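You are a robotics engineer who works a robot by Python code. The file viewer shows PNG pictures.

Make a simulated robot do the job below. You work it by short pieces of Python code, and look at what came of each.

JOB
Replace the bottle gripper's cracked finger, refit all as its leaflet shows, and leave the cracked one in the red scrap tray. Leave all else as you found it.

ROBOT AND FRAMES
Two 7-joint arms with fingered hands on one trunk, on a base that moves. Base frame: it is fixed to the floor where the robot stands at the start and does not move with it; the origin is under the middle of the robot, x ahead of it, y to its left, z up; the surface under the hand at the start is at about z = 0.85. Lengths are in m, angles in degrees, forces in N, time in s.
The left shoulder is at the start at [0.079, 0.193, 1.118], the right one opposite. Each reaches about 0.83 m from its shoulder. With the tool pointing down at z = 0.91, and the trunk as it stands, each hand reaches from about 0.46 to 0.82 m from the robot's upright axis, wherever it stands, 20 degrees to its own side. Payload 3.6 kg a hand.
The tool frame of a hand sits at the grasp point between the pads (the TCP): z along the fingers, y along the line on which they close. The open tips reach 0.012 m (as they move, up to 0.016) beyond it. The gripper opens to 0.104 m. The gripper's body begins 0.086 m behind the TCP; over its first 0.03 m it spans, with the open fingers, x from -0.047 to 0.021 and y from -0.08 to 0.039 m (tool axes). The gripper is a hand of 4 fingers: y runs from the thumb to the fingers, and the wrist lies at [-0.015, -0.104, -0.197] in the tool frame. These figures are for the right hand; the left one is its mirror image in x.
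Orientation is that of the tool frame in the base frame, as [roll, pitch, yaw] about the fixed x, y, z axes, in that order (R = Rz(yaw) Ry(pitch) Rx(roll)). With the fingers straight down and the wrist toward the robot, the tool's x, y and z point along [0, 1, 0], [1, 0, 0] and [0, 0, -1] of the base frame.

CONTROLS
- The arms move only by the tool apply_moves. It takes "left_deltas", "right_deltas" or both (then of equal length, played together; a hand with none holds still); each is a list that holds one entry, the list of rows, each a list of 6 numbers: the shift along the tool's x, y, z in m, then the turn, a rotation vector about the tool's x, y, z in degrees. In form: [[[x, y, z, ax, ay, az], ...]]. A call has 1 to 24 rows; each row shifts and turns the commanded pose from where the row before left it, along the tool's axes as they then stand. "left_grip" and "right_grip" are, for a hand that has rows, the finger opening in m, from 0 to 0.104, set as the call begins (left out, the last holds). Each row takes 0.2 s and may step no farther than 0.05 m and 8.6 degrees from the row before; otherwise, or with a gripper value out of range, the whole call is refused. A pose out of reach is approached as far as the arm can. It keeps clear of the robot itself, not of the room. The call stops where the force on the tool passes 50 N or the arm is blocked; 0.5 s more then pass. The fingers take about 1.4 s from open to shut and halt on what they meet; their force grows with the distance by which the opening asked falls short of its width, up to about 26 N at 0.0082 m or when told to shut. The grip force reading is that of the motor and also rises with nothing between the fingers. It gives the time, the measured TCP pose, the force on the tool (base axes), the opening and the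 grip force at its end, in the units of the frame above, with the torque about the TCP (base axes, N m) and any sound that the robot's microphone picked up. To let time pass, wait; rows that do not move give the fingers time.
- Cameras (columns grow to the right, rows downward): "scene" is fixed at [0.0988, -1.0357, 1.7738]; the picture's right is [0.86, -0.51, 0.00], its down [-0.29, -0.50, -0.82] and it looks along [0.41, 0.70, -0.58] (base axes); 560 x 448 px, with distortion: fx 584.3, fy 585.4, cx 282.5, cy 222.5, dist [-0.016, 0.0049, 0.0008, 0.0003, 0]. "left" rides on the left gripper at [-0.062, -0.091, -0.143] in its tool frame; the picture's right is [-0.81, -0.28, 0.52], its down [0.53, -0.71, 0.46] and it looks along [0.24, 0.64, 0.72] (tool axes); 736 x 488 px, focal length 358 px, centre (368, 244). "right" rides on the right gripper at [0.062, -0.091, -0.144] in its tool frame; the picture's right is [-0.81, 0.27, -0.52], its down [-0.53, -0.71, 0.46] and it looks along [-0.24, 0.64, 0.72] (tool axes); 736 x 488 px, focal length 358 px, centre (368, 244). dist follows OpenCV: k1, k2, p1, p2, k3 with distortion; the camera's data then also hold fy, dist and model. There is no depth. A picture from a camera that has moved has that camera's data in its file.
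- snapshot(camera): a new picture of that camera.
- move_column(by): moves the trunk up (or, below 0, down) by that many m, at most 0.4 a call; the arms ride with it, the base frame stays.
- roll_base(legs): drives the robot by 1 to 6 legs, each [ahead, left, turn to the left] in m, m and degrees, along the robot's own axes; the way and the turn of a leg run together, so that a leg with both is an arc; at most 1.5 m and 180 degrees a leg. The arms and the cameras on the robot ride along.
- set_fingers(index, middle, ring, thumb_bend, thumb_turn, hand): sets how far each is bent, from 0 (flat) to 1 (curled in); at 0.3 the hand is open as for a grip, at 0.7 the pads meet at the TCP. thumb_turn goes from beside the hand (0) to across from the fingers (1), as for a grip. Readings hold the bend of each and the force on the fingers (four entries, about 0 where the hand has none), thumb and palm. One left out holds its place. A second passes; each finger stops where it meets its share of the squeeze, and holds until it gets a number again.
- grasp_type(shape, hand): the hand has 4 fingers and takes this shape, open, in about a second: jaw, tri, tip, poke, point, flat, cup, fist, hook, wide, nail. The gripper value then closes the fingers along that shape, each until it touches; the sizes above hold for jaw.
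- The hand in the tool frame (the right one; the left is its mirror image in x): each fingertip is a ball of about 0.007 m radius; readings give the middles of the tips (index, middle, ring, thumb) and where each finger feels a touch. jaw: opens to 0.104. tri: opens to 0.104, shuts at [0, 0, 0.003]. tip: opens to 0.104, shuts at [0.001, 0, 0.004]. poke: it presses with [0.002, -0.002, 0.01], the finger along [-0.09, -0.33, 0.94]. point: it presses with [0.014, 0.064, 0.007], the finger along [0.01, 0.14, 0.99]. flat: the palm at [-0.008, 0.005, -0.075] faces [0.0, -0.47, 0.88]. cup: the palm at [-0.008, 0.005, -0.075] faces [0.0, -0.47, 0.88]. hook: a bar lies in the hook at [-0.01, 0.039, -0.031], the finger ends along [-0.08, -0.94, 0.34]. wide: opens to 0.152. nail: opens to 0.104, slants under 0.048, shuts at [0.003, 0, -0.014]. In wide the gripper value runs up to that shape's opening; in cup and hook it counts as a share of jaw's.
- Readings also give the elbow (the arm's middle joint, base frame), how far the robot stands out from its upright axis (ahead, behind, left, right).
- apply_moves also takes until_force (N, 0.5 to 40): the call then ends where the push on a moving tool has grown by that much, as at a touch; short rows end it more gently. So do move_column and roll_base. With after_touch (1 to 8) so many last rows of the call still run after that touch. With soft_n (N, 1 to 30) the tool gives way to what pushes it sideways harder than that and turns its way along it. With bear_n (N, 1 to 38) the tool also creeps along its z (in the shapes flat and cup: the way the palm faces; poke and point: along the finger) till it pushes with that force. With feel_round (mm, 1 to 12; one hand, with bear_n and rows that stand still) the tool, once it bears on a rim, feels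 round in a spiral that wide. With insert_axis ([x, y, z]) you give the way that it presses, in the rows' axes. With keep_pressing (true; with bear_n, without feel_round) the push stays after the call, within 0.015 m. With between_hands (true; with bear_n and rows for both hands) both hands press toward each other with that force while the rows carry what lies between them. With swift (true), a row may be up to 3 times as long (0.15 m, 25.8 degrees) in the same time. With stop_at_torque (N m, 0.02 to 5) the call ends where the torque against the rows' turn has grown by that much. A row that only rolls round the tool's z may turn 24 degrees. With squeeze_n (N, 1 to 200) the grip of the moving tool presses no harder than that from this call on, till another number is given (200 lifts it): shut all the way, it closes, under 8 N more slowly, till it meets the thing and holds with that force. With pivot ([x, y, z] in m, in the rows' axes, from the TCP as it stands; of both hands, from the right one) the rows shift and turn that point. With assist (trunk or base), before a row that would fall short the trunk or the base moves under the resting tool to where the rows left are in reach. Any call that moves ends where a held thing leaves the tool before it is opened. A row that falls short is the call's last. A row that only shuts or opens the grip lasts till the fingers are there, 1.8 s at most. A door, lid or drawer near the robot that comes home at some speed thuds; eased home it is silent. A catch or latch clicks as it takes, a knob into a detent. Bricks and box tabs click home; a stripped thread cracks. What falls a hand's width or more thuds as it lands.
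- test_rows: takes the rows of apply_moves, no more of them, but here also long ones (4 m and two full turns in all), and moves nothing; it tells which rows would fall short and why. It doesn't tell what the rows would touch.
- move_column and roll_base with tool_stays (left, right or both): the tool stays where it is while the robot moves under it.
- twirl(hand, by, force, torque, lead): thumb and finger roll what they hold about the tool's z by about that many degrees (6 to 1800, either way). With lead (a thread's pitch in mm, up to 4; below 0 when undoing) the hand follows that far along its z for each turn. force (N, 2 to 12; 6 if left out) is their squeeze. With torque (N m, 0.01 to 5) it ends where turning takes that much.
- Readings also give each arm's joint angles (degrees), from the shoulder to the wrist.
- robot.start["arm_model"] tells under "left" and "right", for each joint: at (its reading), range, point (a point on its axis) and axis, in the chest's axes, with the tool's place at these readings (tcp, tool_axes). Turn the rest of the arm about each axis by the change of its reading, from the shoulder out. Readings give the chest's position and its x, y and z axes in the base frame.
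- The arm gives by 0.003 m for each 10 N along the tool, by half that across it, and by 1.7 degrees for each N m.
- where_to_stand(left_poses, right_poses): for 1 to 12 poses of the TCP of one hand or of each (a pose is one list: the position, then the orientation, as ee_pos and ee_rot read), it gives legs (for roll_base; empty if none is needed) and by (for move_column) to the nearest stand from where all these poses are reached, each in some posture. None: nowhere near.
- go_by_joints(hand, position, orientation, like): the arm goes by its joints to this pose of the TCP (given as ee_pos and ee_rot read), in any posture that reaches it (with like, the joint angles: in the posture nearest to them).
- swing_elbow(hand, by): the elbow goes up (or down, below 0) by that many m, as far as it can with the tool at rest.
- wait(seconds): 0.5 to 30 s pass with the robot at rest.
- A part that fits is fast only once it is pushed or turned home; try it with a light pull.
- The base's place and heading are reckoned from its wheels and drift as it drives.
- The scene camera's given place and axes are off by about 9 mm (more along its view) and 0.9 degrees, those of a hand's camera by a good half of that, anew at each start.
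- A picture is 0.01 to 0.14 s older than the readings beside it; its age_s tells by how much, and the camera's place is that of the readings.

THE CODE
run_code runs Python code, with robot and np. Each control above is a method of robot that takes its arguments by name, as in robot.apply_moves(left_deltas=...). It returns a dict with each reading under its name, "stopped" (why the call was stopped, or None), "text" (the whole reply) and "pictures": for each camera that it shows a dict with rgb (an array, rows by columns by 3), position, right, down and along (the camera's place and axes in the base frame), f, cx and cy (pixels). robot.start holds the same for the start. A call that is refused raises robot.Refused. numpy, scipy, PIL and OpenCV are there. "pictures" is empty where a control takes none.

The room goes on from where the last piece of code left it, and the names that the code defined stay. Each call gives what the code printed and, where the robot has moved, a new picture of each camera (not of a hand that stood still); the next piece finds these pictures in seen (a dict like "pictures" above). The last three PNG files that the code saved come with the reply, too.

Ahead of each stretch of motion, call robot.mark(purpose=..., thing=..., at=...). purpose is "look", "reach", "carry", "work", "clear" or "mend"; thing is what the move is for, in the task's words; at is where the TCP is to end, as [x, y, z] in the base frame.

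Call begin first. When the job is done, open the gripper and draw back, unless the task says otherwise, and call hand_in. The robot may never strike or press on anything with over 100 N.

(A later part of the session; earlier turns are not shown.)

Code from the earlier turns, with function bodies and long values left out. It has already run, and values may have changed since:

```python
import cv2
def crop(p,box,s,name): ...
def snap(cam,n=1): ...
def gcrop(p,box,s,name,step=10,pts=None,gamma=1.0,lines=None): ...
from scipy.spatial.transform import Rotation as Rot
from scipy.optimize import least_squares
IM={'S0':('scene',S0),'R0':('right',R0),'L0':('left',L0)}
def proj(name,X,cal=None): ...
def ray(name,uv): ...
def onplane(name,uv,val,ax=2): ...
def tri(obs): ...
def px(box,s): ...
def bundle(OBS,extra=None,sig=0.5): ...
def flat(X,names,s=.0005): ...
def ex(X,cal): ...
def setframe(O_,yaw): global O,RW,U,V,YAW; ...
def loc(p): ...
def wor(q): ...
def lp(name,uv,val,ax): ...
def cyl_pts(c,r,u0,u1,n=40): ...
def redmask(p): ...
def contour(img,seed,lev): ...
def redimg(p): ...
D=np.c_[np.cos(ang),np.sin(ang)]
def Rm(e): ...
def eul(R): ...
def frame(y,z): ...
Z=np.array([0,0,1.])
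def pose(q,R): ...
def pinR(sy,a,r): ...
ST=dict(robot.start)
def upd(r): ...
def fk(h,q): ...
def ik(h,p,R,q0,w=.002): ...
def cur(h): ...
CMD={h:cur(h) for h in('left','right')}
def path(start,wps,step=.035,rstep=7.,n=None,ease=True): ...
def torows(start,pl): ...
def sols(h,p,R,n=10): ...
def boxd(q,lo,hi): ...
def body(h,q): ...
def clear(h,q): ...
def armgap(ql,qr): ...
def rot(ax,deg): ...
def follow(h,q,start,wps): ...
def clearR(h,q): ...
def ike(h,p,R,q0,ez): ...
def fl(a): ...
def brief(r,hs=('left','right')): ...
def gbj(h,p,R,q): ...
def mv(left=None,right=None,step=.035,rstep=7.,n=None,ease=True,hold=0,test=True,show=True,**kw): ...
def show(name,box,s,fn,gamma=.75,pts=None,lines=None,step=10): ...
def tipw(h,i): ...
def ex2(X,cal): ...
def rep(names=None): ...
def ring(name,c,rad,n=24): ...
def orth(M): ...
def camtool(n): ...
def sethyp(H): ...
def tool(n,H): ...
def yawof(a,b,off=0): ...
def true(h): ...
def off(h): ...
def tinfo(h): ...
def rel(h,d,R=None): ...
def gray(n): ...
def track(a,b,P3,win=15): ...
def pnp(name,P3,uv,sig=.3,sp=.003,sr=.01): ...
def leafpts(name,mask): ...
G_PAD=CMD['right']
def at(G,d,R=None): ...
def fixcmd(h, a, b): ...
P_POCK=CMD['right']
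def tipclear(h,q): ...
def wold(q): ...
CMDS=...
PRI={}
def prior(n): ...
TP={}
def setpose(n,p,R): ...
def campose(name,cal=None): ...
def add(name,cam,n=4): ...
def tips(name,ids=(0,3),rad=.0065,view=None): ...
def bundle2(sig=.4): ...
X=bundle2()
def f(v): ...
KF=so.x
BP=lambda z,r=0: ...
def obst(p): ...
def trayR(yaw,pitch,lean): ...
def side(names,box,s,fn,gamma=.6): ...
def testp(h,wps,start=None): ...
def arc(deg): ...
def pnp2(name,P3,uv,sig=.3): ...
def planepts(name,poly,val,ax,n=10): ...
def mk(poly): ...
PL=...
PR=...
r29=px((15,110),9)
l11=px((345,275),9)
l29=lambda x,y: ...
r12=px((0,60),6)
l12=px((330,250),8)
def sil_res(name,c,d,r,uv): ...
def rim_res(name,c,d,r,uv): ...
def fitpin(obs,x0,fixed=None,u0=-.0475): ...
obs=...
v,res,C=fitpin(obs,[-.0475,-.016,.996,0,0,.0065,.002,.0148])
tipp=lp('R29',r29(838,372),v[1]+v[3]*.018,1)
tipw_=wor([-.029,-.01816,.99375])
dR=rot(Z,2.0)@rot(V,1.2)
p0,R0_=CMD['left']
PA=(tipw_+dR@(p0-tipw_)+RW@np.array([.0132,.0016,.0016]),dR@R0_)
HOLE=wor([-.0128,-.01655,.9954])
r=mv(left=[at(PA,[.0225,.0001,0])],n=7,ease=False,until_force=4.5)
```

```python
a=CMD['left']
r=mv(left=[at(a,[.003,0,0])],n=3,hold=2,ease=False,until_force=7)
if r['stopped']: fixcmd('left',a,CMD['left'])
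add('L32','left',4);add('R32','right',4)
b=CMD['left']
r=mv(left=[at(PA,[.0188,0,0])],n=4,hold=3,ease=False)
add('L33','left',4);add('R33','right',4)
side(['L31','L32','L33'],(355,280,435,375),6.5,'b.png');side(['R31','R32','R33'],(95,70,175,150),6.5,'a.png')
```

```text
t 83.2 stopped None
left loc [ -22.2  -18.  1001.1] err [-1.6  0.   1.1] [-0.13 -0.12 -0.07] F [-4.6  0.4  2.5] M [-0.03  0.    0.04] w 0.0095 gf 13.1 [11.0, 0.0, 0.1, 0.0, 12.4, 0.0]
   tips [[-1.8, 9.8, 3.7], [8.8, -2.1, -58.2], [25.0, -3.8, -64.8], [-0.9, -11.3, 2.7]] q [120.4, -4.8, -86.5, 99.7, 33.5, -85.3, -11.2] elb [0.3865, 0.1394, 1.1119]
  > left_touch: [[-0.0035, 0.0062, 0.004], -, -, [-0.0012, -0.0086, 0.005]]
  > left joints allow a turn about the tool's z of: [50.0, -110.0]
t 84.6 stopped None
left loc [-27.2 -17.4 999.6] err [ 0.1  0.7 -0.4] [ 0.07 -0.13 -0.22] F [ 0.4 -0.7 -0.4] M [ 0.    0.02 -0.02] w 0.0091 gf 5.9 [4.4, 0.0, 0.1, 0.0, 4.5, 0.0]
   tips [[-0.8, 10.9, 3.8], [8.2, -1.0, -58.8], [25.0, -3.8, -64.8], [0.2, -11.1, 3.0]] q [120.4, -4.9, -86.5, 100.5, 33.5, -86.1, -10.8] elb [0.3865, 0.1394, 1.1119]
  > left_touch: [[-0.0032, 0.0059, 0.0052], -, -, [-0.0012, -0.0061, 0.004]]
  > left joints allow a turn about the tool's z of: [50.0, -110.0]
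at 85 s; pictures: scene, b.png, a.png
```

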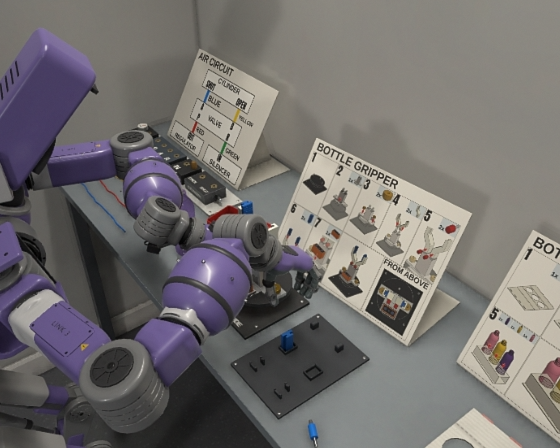

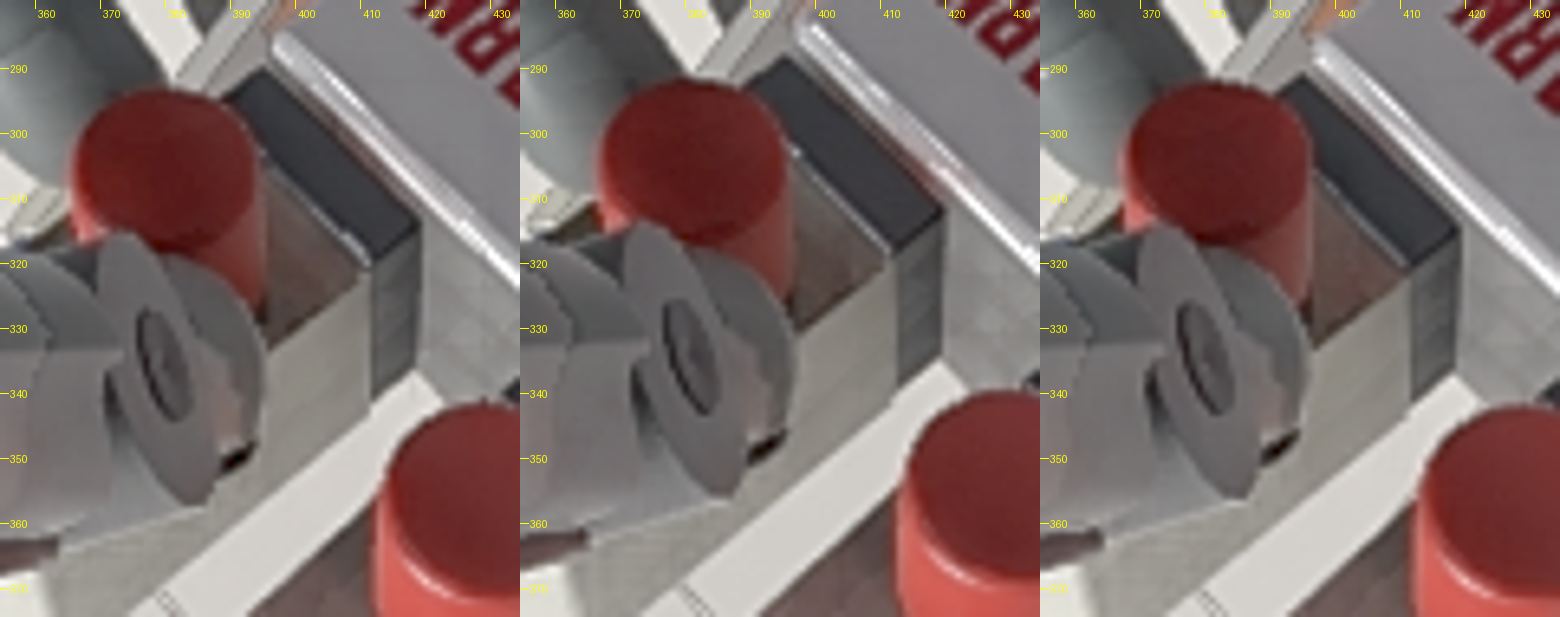

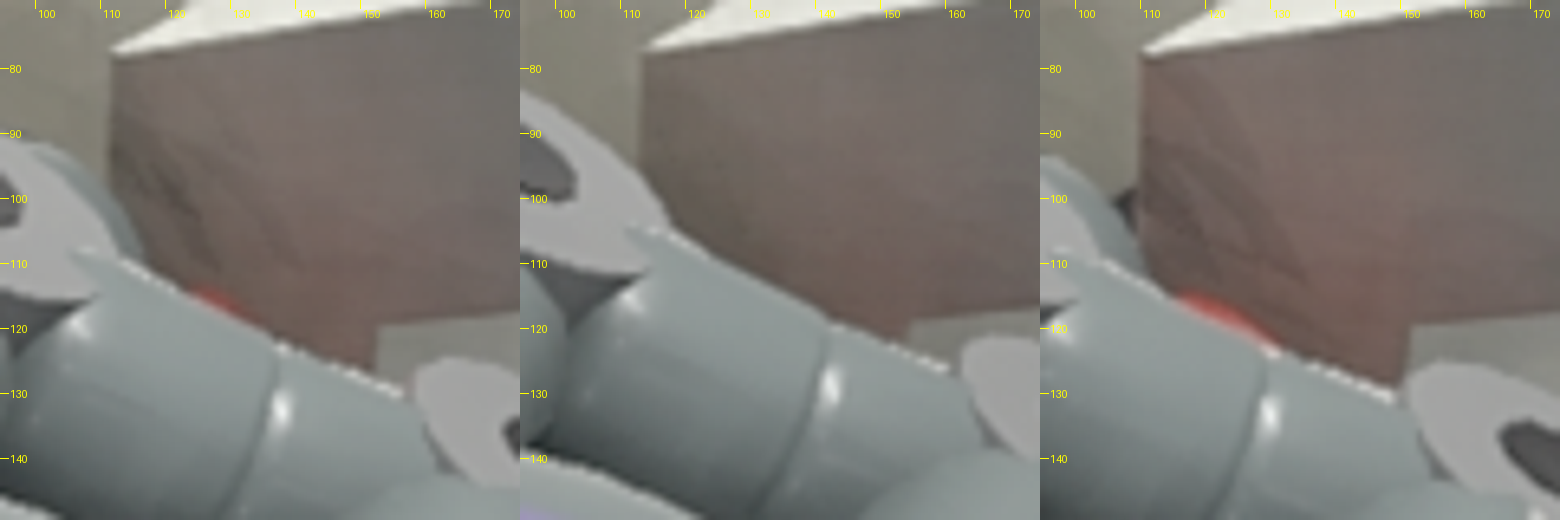

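```python
a=CMD['left']
r=mv(left=[at(a,[.011,0,-.001])],n=5,hold=1,ease=False,until_force=11,left_grip=0.0,squeeze_n=18)
if r['stopped']: fixcmd('left',a,CMD['left'])
print(r['text'].split('\n')[-3:]);print((CMD['left'][0]-PA[0])@RW)
add('L34','left',4);add('R34','right',4)
side(['L11','L32','L34'],(355,280,435,375),6.5,'b.png');side(['R11','R32','R34'],(95,70,175,150),6.5,'a.png')
```

```text
t 86.4 stopped stopped in row 6 (left hand): the force on the tool changed by as much as was asked; the commanded pose now lies on the row's line, as far along as the tool got
left loc [ -23.2  -19.2 1001.6] err [-6.9 -1.1  2.6] [-0.05 -0.3  -0.22] F [-3.7  0.9  2.3] M [ 0.04 -0.    0.05] w 0.0084 gf 17.9 [14.1, 0.1, 0.0, 0.0, 17.1, 0.1]
   tips [[-2.5, 8.7, 2.9], [8.4, -2.3, -58.0], [25.0, -3.8, -64.8], [-1.4, -10.4, 1.2]] q [120.3, -5.0, -86.3, 99.6, 33.4, -85.5, -11.4] elb [0.3865, 0.1394, 1.1119]
  > left_touch: [[-0.0041, 0.0064, 0.0045], -, -, [-0.002, -0.0069, 0.0051]]
  > left joints allow a turn about the tool's z of: [50.0, -110.0]
  > stopped in row 6 (left hand): the force on the tool changed by as much as was asked; the commanded pose now lies on the row's line, as far along as the tool got
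['chest position: [0.0623, 0.0005, 1.1298]', 'chest axes: [[0.8525, 0.0, -0.5228], [-0.0001, 1.0, -0.0001], [0.5228, 0.0001, 0.8525]]', "stopped in row 6 (left hand): the force on the tool changed by as much as was asked; the commanded pose now lies on the row's line, as far along as the tool got"]
[ 0.0227  0.     -0.0004]
at 86 s; pictures: scene, left, b.png, a.png
```

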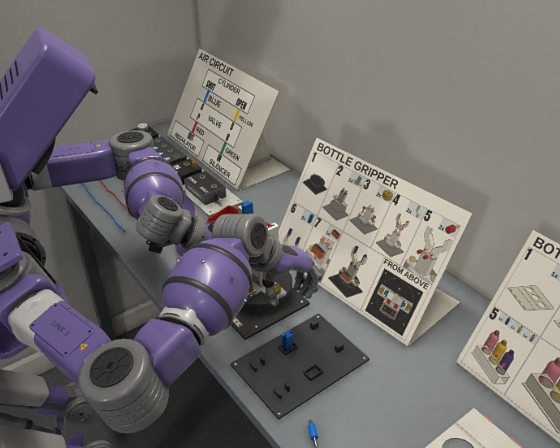

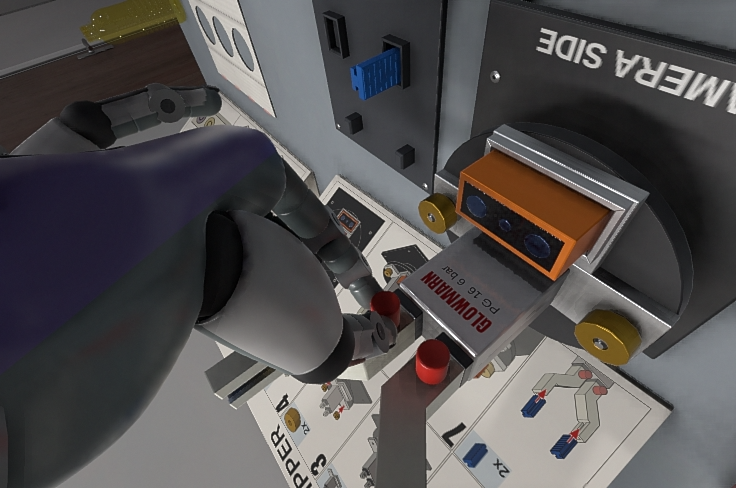

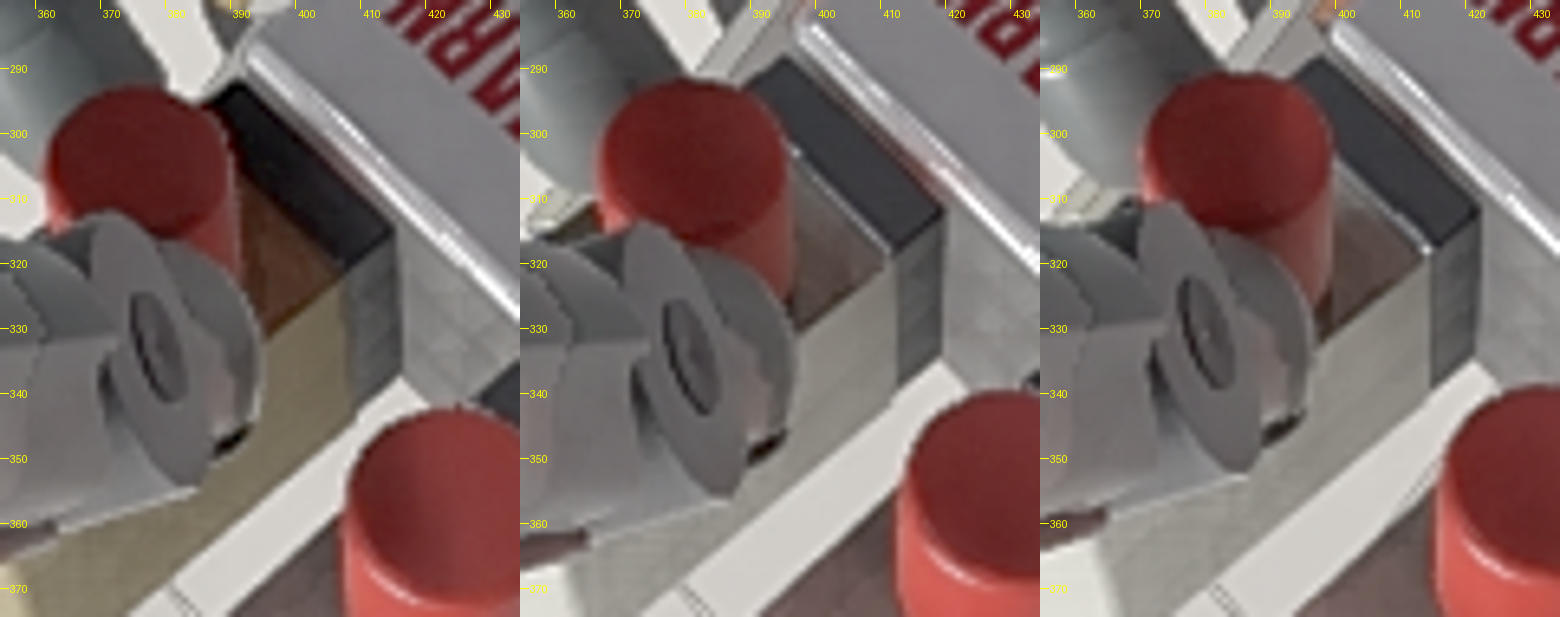

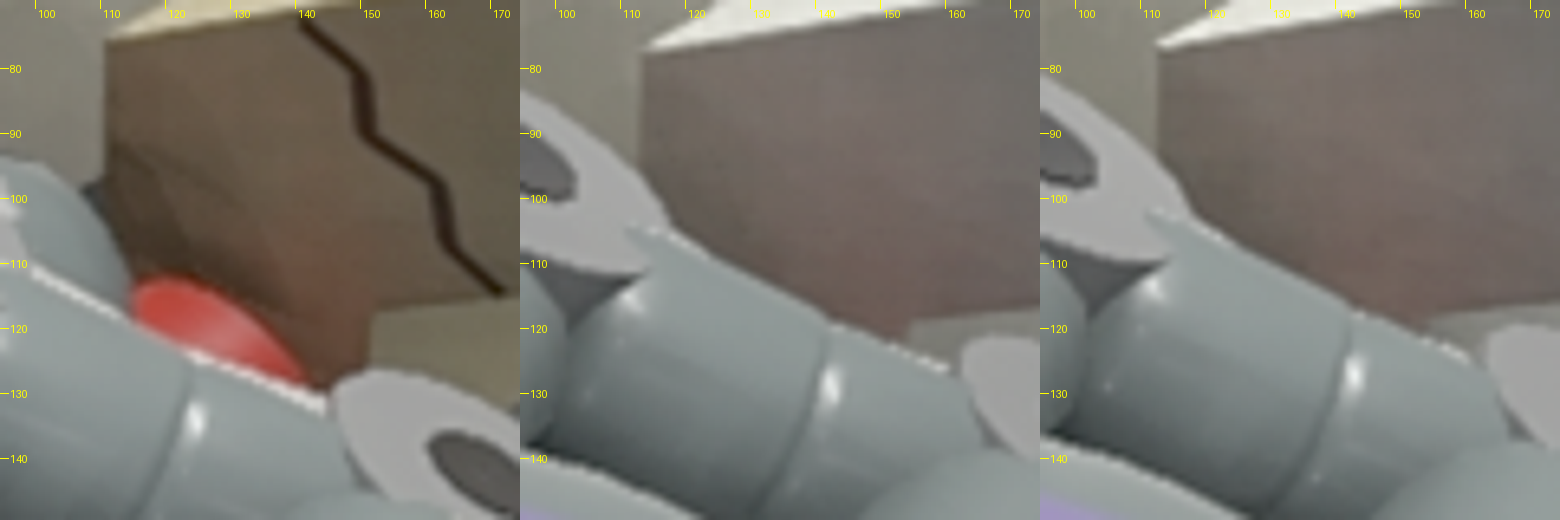

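```python
a=CMD['left']
robot.mark(purpose='clear',thing='pin',at=fl(at(a,[-.06,.025,.03])[0]))
r=mv(left=[a],n=1,hold=2,left_grip=.020,show=False)
r=mv(left=[at(a,[-.02,0,0]),(wor([-.085,.025,1.04]),pinR(-1,25,15))],n=6)
add('R35','right',6);add('L35','left',4)
pnp2('R35',PR,track('R9','R35',PR,win=10))
side(['R9','R35'],(5,55,165,170),5,'a.png',gamma=.7)
c35=contour(redimg(IM['R35'][1]),(120,132),45);c9_=contour(redimg(IM['R9'][1]),(120,132),45)
for im,c in (('R9',c9_),('R35',c35)):
    f=lambda v:np.r_[(proj(im,cyl_pts((v[0],v[1]),KF[2],KF[3]+v[2],KF[4]+v[2]))@D.T).max(0)-(c@D.T).max(0),(v[1]-.9958)/.0003]
    print(im,least_squares(f,[-.016,.996,0],x_scale=.001).x*1000)
```

```text
t 90.5 stopped None
left loc [ -83.    25.  1039.5] err [ 2.  -0.  -0.5] [-0.26 -0.09 -0.26] F [-0.3 -0.8  0. ] M [ 0.01 -0.01  0.  ] w 0.0218 gf 0.1 [0.0, 0.1, 0.1, 0.1, 0.0, 0.0]
   tips [[-1.2, 16.9, 4.1], [7.3, -3.0, -47.9], [25.1, -7.8, -54.9], [-0.2, -18.4, 3.3]] q [124.7, 1.8, -83.6, 121.1, 34.4, -93.5, 0.0] elb [0.392, 0.1753, 1.1362]
  > left joints allow a turn about the tool's z of: [90.0, -130.0]
R35 vs cmd [-0.3   0.36 -0.15] med res 0.033
R9 [-16.8181 996.1384  -0.7856]
R35 [-16.6333 996.0479   0.2086]
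at 90 s; pictures: scene, left, a.png
```

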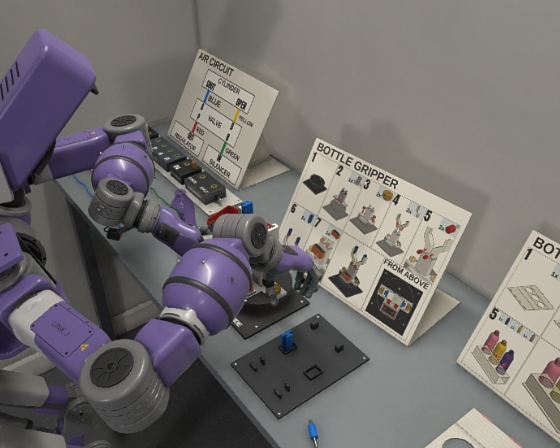

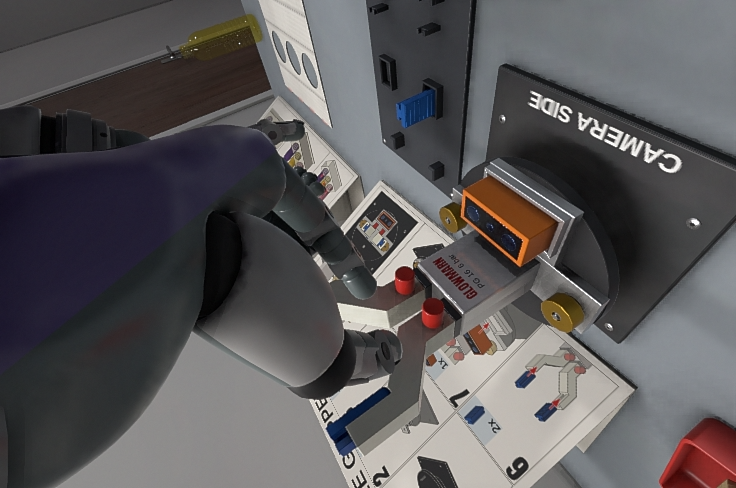

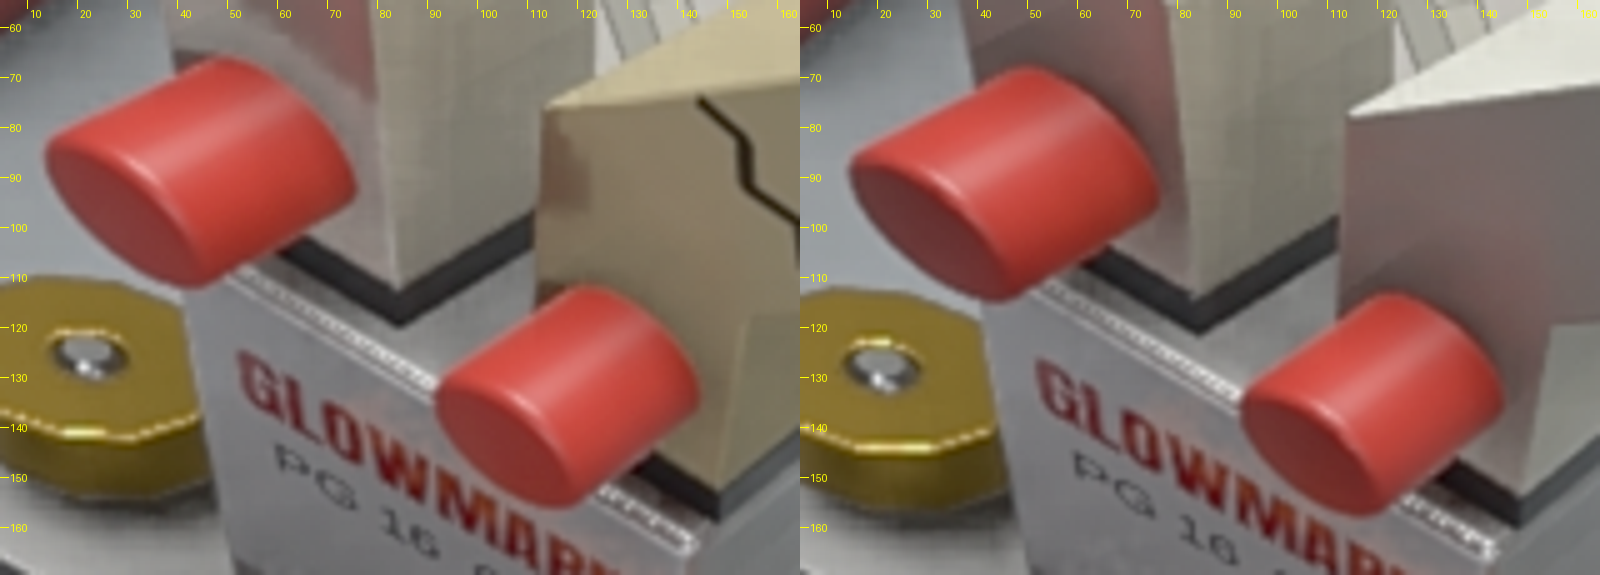

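```python
robot.mark(purpose='reach',thing='pad',at=fl(P_POCK[0]))
r=upd(robot.grasp_type(shape='tip',hand='right'))
r=mv(right=[at(P_POCK,[0,0,.0005])],n=7,hold=2,right_grip=.036)
add('R36','right',6);add('L36','left',4)
side(['R4','R36'],(305,265,405,385),8,'a.png',gamma=.7)
```

```text
t 93.4 stopped None
right loc [ -43.6 -157.4  895.4] err [ 0.4 -0.7  0.2] [-0.2  -0.3  -0.07] F [-0.5  0.2 -0.2] M [-0.   -0.01  0.02] w 0.0371 gf 0.1 [0.0, 0.0, 0.0, 0.1, 0.0, 0.0]
   tips [[-1.0, 25.2, 3.8], [-9.2, -4.4, -47.3], [-25.0, -7.4, -55.2], [0.2, -26.2, 2.6]] q [124.7, 79.6, -98.0, 115.4, 67.0, -53.8, 36.9] elb [0.1655, -0.4952, 1.1181]
  > right joints allow a turn about the tool's z of: [140.0, -190.0]
at 93 s; pictures: scene, right, a.png
```

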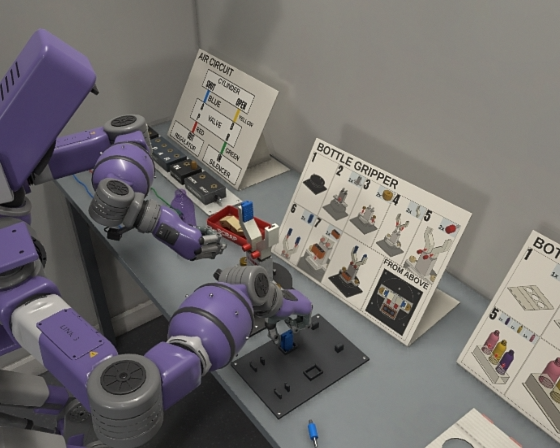

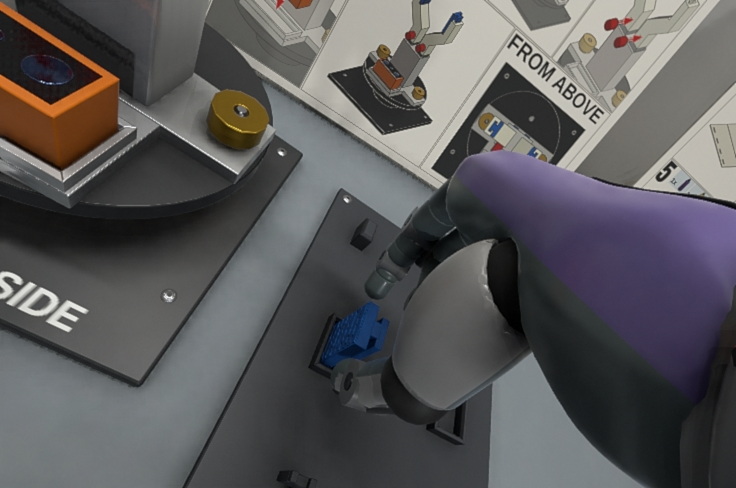

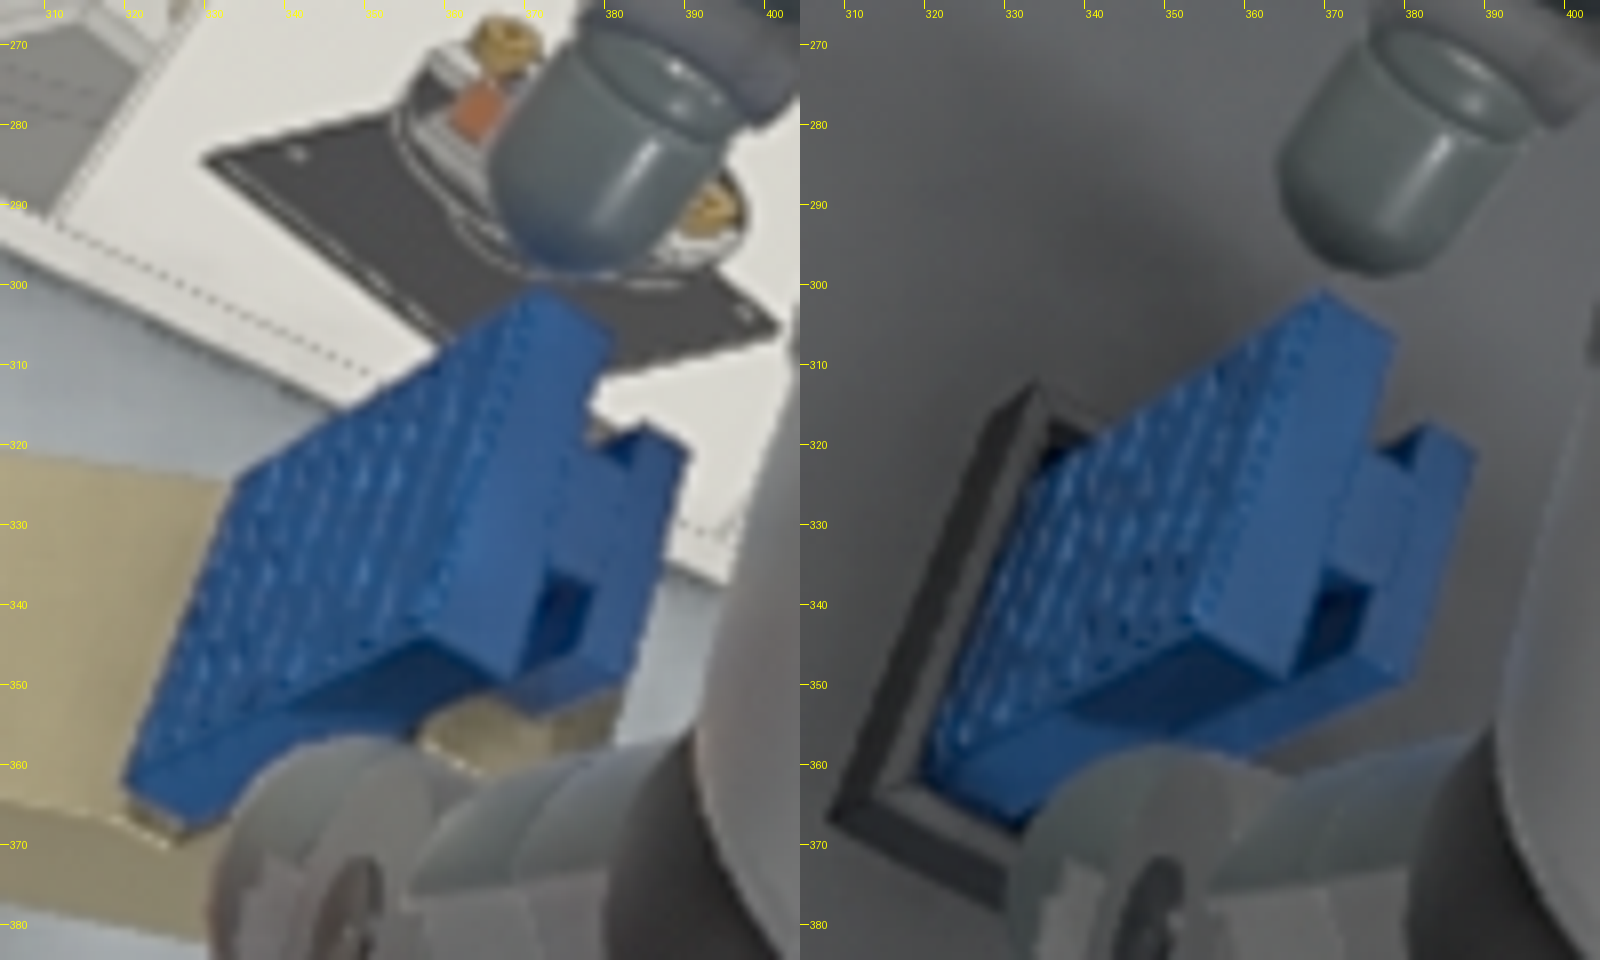

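```python
G2=rel('right',[0,.0005,-.0003])
r=mv(right=[G2],n=1,hold=4,right_grip=0.0,squeeze_n=17)
add('R37','right',4)
if min(ST['right_finger forces'][0],ST['right_finger forces'][4])>6 and ST['right_grip_width']>.017:
    robot.mark(purpose='carry',thing='pad',at=fl(G_PAD[0]))
    r=mv(right=[at(G2,[0,0,.018])],n=2,show=False)
    add('R38','right',4);add('L38','left',4)
    r=mv(right=[at(G2,[0,0,.07]),at(G_PAD,[-.035,-.105,-.02]),at(G_PAD,[-.01,-.045,.045]),at(G_PAD,[0,-.003,.046]),at(G_PAD,[0,0,.036])],step=.03,hold=2)
    add('R39','right',8);add('S39','scene',8);add('L39','left',4)
    side(['R6','R39'],(295,295,395,395),8,'a.png',gamma=.7);side(['S6','S39'],(248,192,288,242),18,'b.png',gamma=.8)
```

```text
t 95.5 stopped None
right loc [ -43.7 -155.5  895.6] err [0.3 0.7 0.7] [-0.2  -0.3  -0.07] F [0.2 0.4 0.2] M [ 0.    0.03 -0.03] w 0.0208 gf 17.2 [14.4, 0.0, 0.0, 0.1, 14.4, 0.0]
   tips [[0.3, 16.9, 2.9], [-9.5, -4.2, -55.9], [-25.4, -5.9, -63.7], [-0.2, -15.6, 2.8]] q [124.6, 79.5, -98.0, 115.6, 66.6, -53.7, 37.3] elb [0.1662, -0.4953, 1.1174]
  > right_touch: [[-0.0002, 0.0122, 0.0033], -, -, [0.0001, -0.0103, 0.0034]]
  > right joints allow a turn about the tool's z of: [140.0, -190.0]
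t 99.3 stopped None
right loc [   0.1  -35.4 1122.2] err [-0.9  1.8  1. ] [-0.2  -0.2  -0.07] F [ 0.2  0.1 -0.3] M [-0.01  0.01  0.01] w 0.0208 gf 17.5 [14.3, 0.1, 0.1, 0.0, 14.3, 0.0]
   tips [[0.3, 16.9, 2.9], [-8.8, -3.0, -58.0], [-24.8, -3.8, -66.0], [-0.2, -15.6, 2.8]] q [148.0, 53.7, -87.3, 103.9, 85.2, -82.9, 44.5] elb [0.2618, -0.4292, 1.2143]
  > right_touch: [[0.0004, 0.0125, 0.0031], -, -, [-0.0005, -0.0108, 0.0032]]
  > right joints allow a turn about the tool's z of: [130.0, -110.0]
at 99 s; pictures: scene, right, a.png, b.png
```

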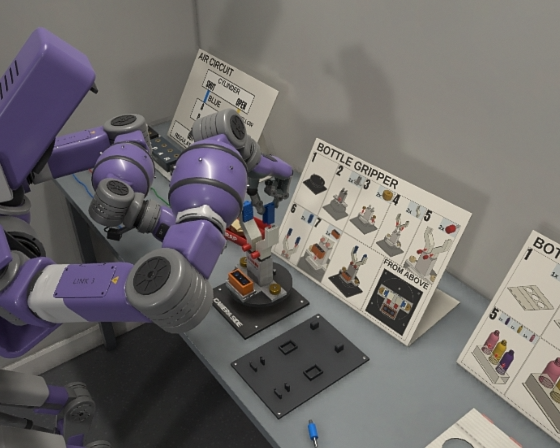

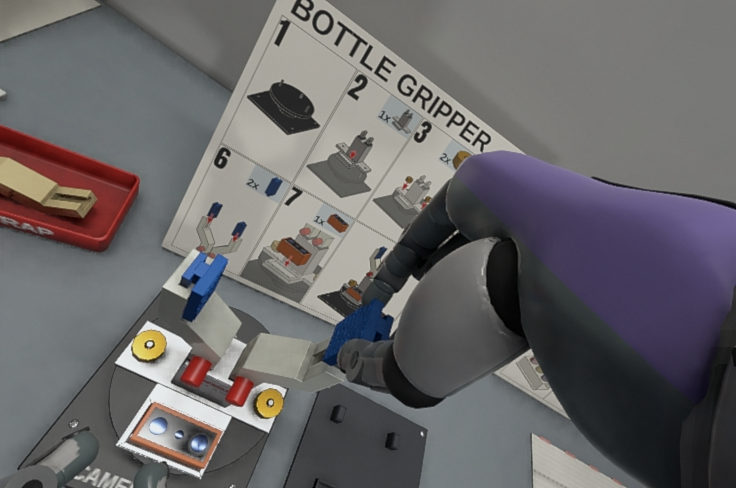

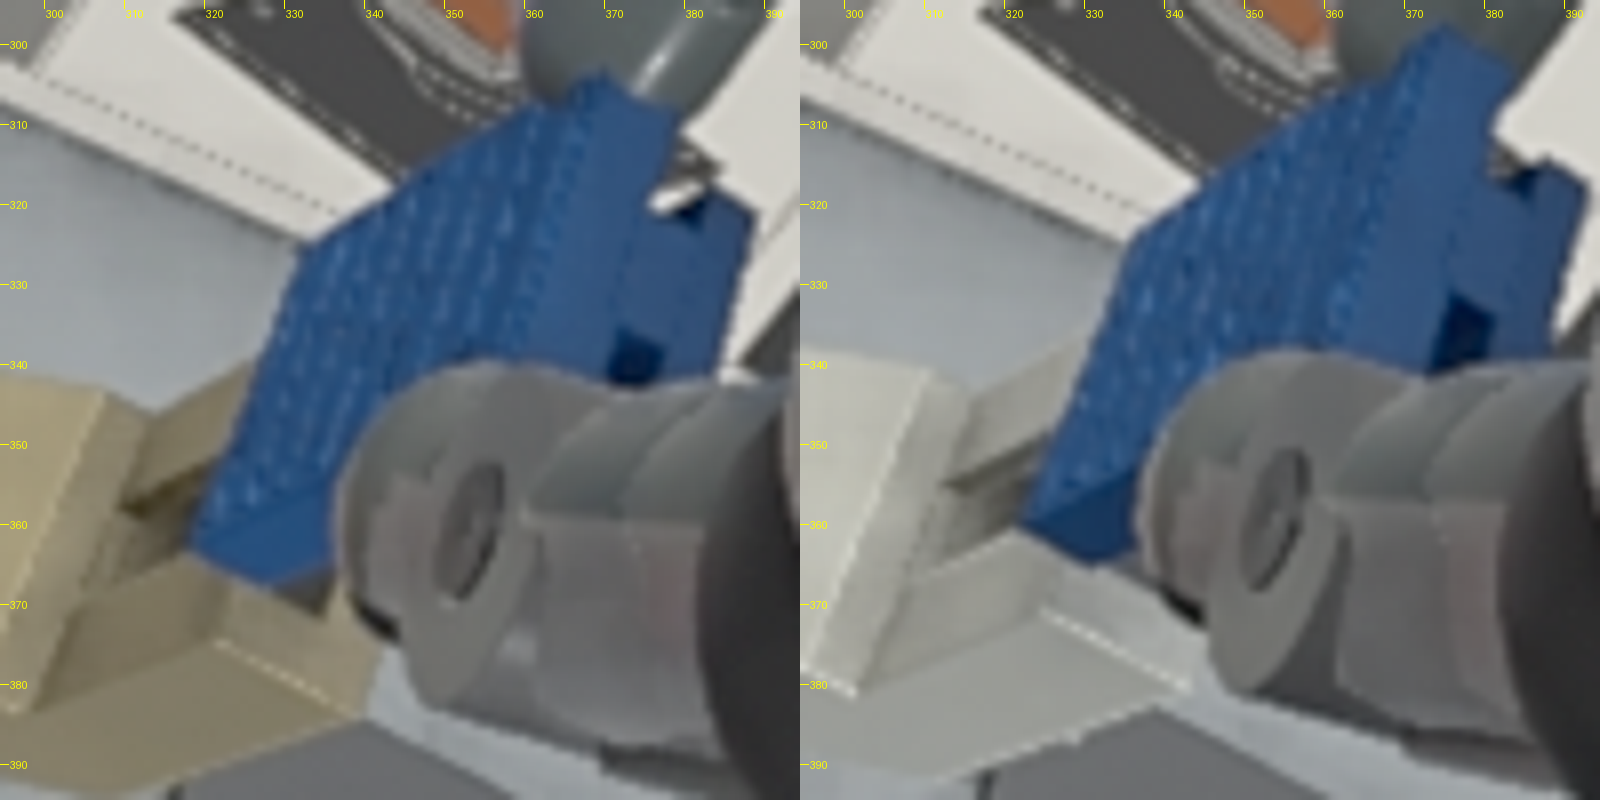

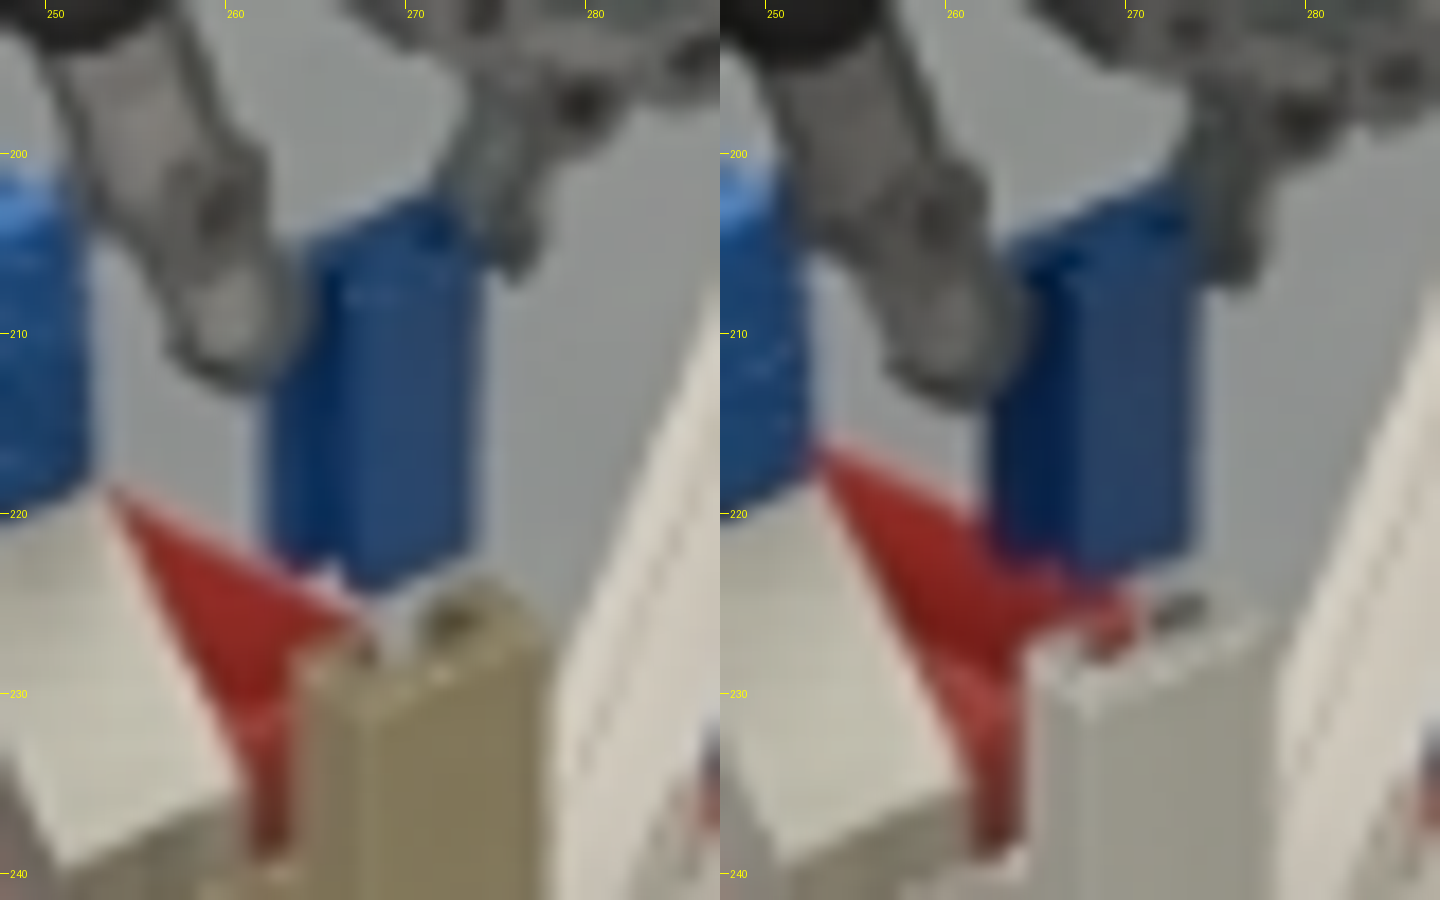

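```python
show('R39',(285,290,400,400),10,'a.png',gamma=1.1)
show('L38',(380,70,460,150),12,'b.png',gamma=.6)
show('R38',(295,290,400,385),10,'c.png',gamma=.6)
```

```text
at 99 s; pictures: a.png, b.png, c.png
```

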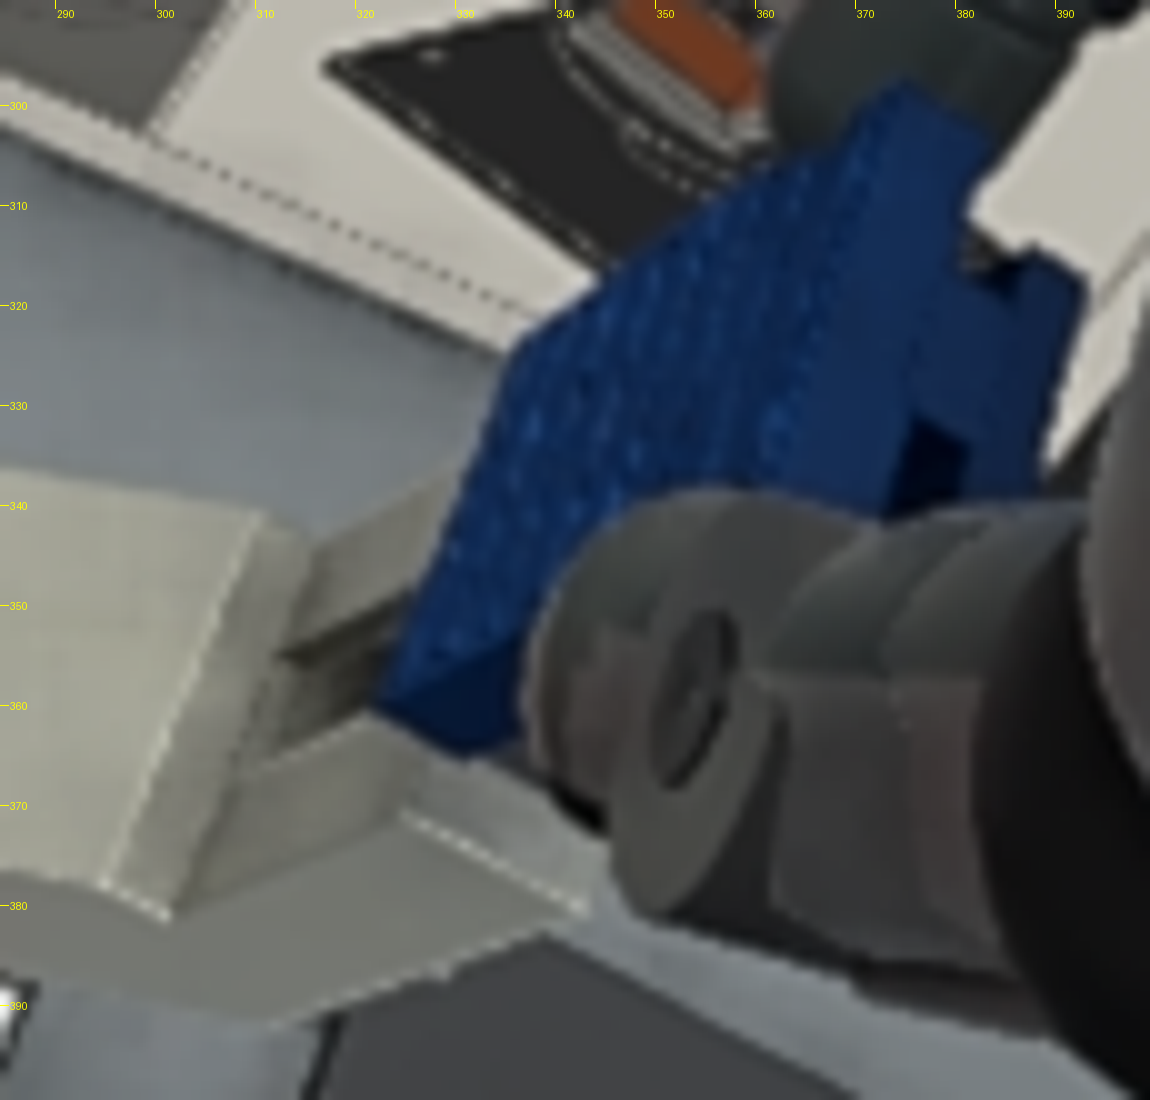

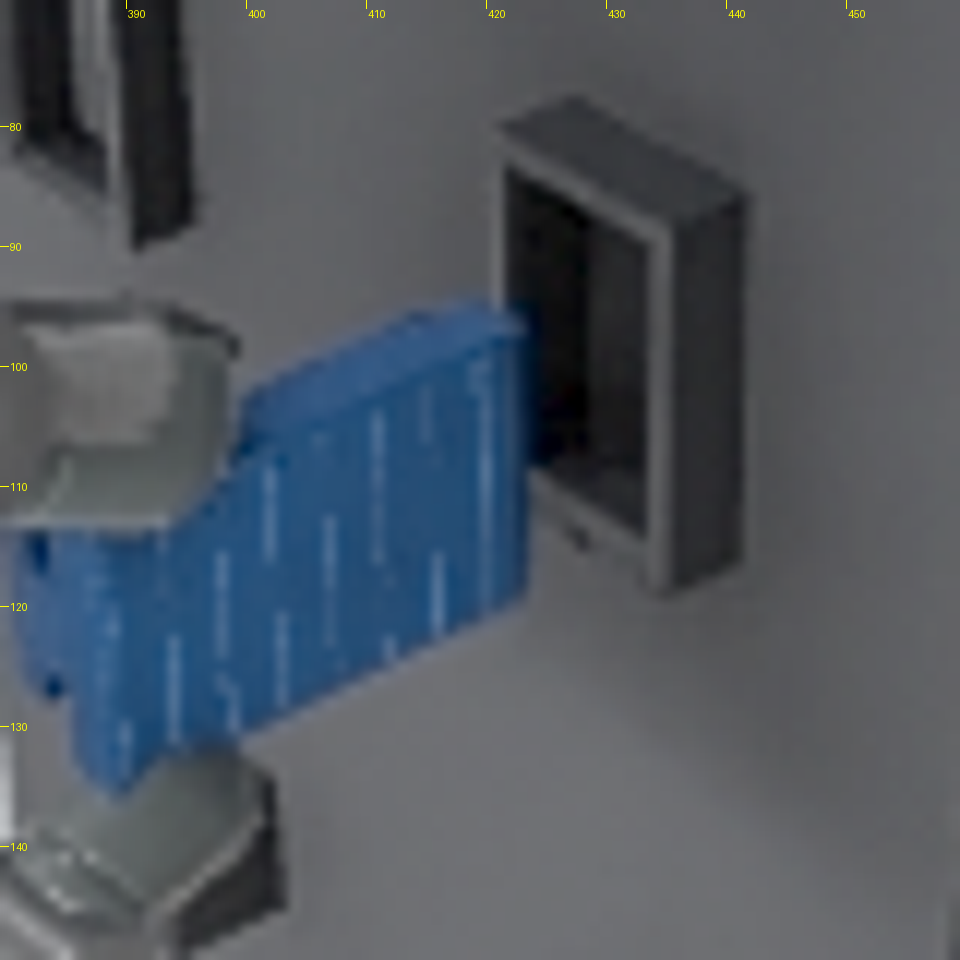

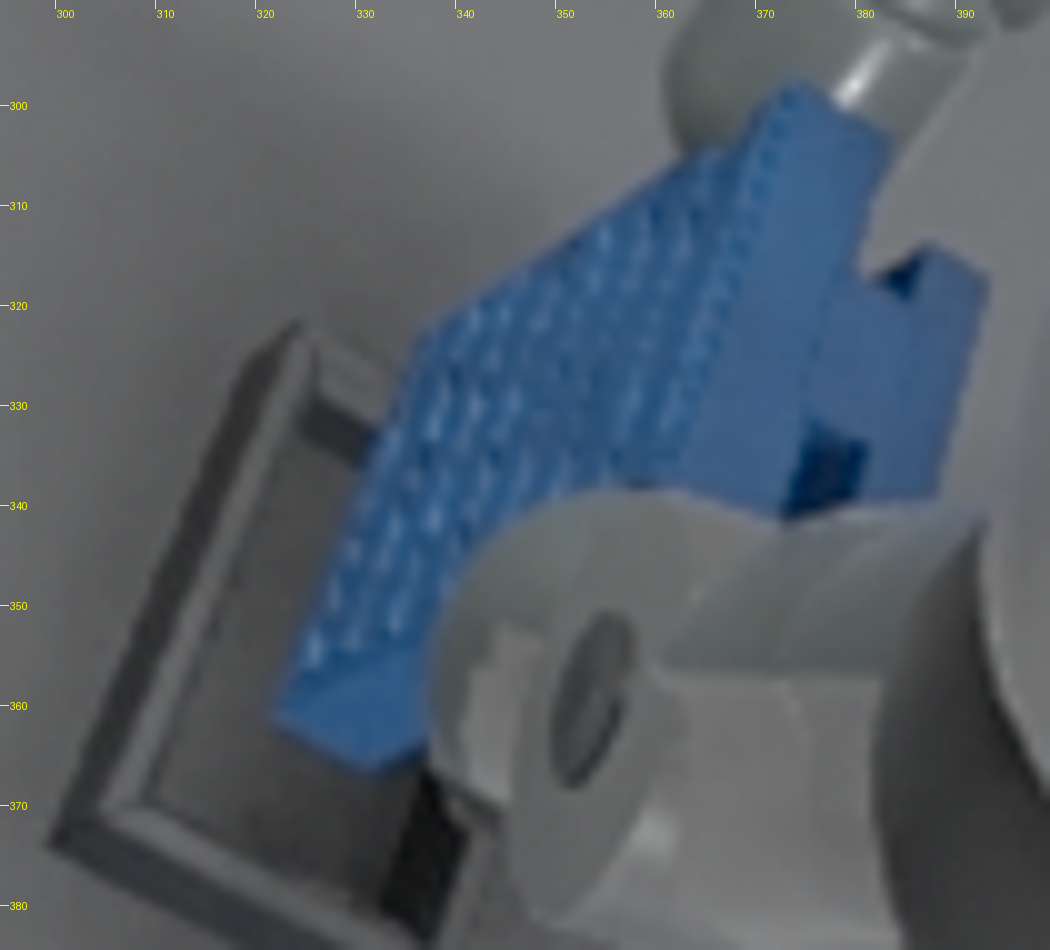

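```python
P7=np.array([X[k] for k in('nutR','flNR','flFR','bFR','bNR','bcFR','bcNR','matFL','matcFL','camNR','camFR','postNLb','pockNL')]+leafpts('R7',mk([[230,5],[600,5],[590,130],[450,150],[330,110]]))[:15])
pnp2('R38',P7,track('R7','R38',P7,win=10))
PL2=np.array([X[k] for k in('nutR','nutL','flNL','flNR','camNL','camNR','camFL','camFR','bNR','bNL','bFL','postNLb','pockNL','pockFL','leafBR','leafBL')]+planepts('L2',[[530,90],[700,150],[690,190],[530,120]],.8576,2,8))
pnp2('L38',PL2,track('L2','L38',PL2,win=10))
P2=np.array(leafpts('R2',mk([[285,10],[440,120],[400,190],[330,250],[260,240],[250,190],[215,180]]))+[X[k] for k in('nutL','nutR','flNL','bNL','LpadFI','LpadNO','LfTopNO','LfTopFO','camFL','camFR','camNL','bcNL','leafBL')])
for n in('R39','R6'):
    if n=='R6': CMDS['R6']=at(G_PAD,[0,0,.04]);prior('R6');setpose('R6',*PRI['R6'])
    pnp2(n,P2,track('R2',n,P2,win=12))
A=px((285,290),10);B=px((380,70),12);C=px((295,290),10);E=px((295,295),8)
PADM={'FI':[12,-34.5,38.6],'FO':[12,-40.4,38.6],'TF':[7.8,-48,38.6],'BFI':[12,-34.5,0],'BNI':[-12,-34.5,0],'BNO':[-12,-40.4,0]}
ob={'R38':dict(FI=C(800,76),FO=C(896,135),TF=C(992,277),BFI=C(420,337),BNI=C(271,713),BNO=C(368,775)),'L38':dict(FI=B(122,800),FO=B(74,762),BFI=B(527,602),BNI=B(528,325),BNO=B(480,298))}
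def fitpad(ob,x0):
    def f(v):
        Rr=RW@Rot.from_rotvec(v[3:]).as_matrix();r=[]
        for n,d in ob.items():
            for k,uv in d.items(): r+=list((proj(n,wor(v[:3])+Rr@(np.array(PADM[k])-[0,-41.2,0])/1000)-uv)/.4)
        return np.array(r)
    so=least_squares(f,x0,x_scale=.001,loss='soft_l1');return so.x,so.fun
v,res=fitpad(ob,[-.044,-.16,.874,0,0,0]);print(v[:3]*1000,np.degrees(v[3:]),res.round(1))
p,R=TP['R38'];PB_T=R.T@(wor(v[:3])-p);PR_T=R.T@RW@Rot.from_rotvec(v[3:]).as_matrix()
p,R=TP['R39'];print('pad bottom now',loc(p+R@PB_T)*1000,np.degrees(Rot.from_matrix(RW.T@R@PR_T).as_rotvec()))
for n,d in (('R39',dict(tNI=A(400,815),tNO=A(592,912))),('R6',dict(tNI=E(214,641),tNO=E(365,720)))):
    for k,uv in d.items(): print(n,k,lp(n,uv,1.0757,2)*1000)
for n,d in (('R39',dict(lNI=A(100,882),lNO=A(172,920),lFI=A(262,510),lFO=A(318,545))),('R6',dict(lNO=E(30,715),lFI=E(105,392),lFO=E(160,413)))):
    for k,uv in d.items(): print(n,k,lp(n,uv,1.0455,2)*1000)
```

```text
R38 vs cmd [-0.45  0.54 -1.07] med res 0.054
L38 vs cmd [ 1.88 -0.   -0.54] med res 0.09
R39 vs cmd [-0.39 -0.89 -0.7 ] med res 0.078
R6 vs cmd [ 0.35 -1.21 -2.09] med res 0.063
[ -44.9071 -159.0686  876.4932] [ 1.591   3.0396 -1.1358] [ 0.2  0.  -0.8  0.5  0.1  1.1 -0.4 -0.1  0.8  0.1 -0.6 -2.2  0.9 -0.2  2.9  0.7 -0.7 -0.9 -3.6  0.8 -2.7  0.1]
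pad bottom now [   0.1131  -41.4412 1085.1613] [ 1.6702  3.1412 -0.8368]
R39 tNI [ -11.832   -41.5214 1075.7   ]
R39 tNO [ -11.539   -54.2088 1075.7   ]
R6 tNI [ -12.8741  -41.7629 1075.7   ]
R6 tNO [ -12.7823  -54.3347 1075.7   ]
R39 lNI [ -12.2893  -35.5015 1045.5   ]
R39 lNO [ -12.3249  -40.6311 1045.5   ]
R39 lFI [  13.3993  -35.6739 1045.5   ]
R39 lFO [  13.1597  -40.1115 1045.5   ]
R6 lNO [ -13.1966  -40.3222 1045.5   ]
R6 lFI [  12.1644  -35.5977 1045.5   ]
R6 lFO [  12.8646  -40.62   1045.5   ]
at 99 s; pictures: none, as the robot has not moved
```

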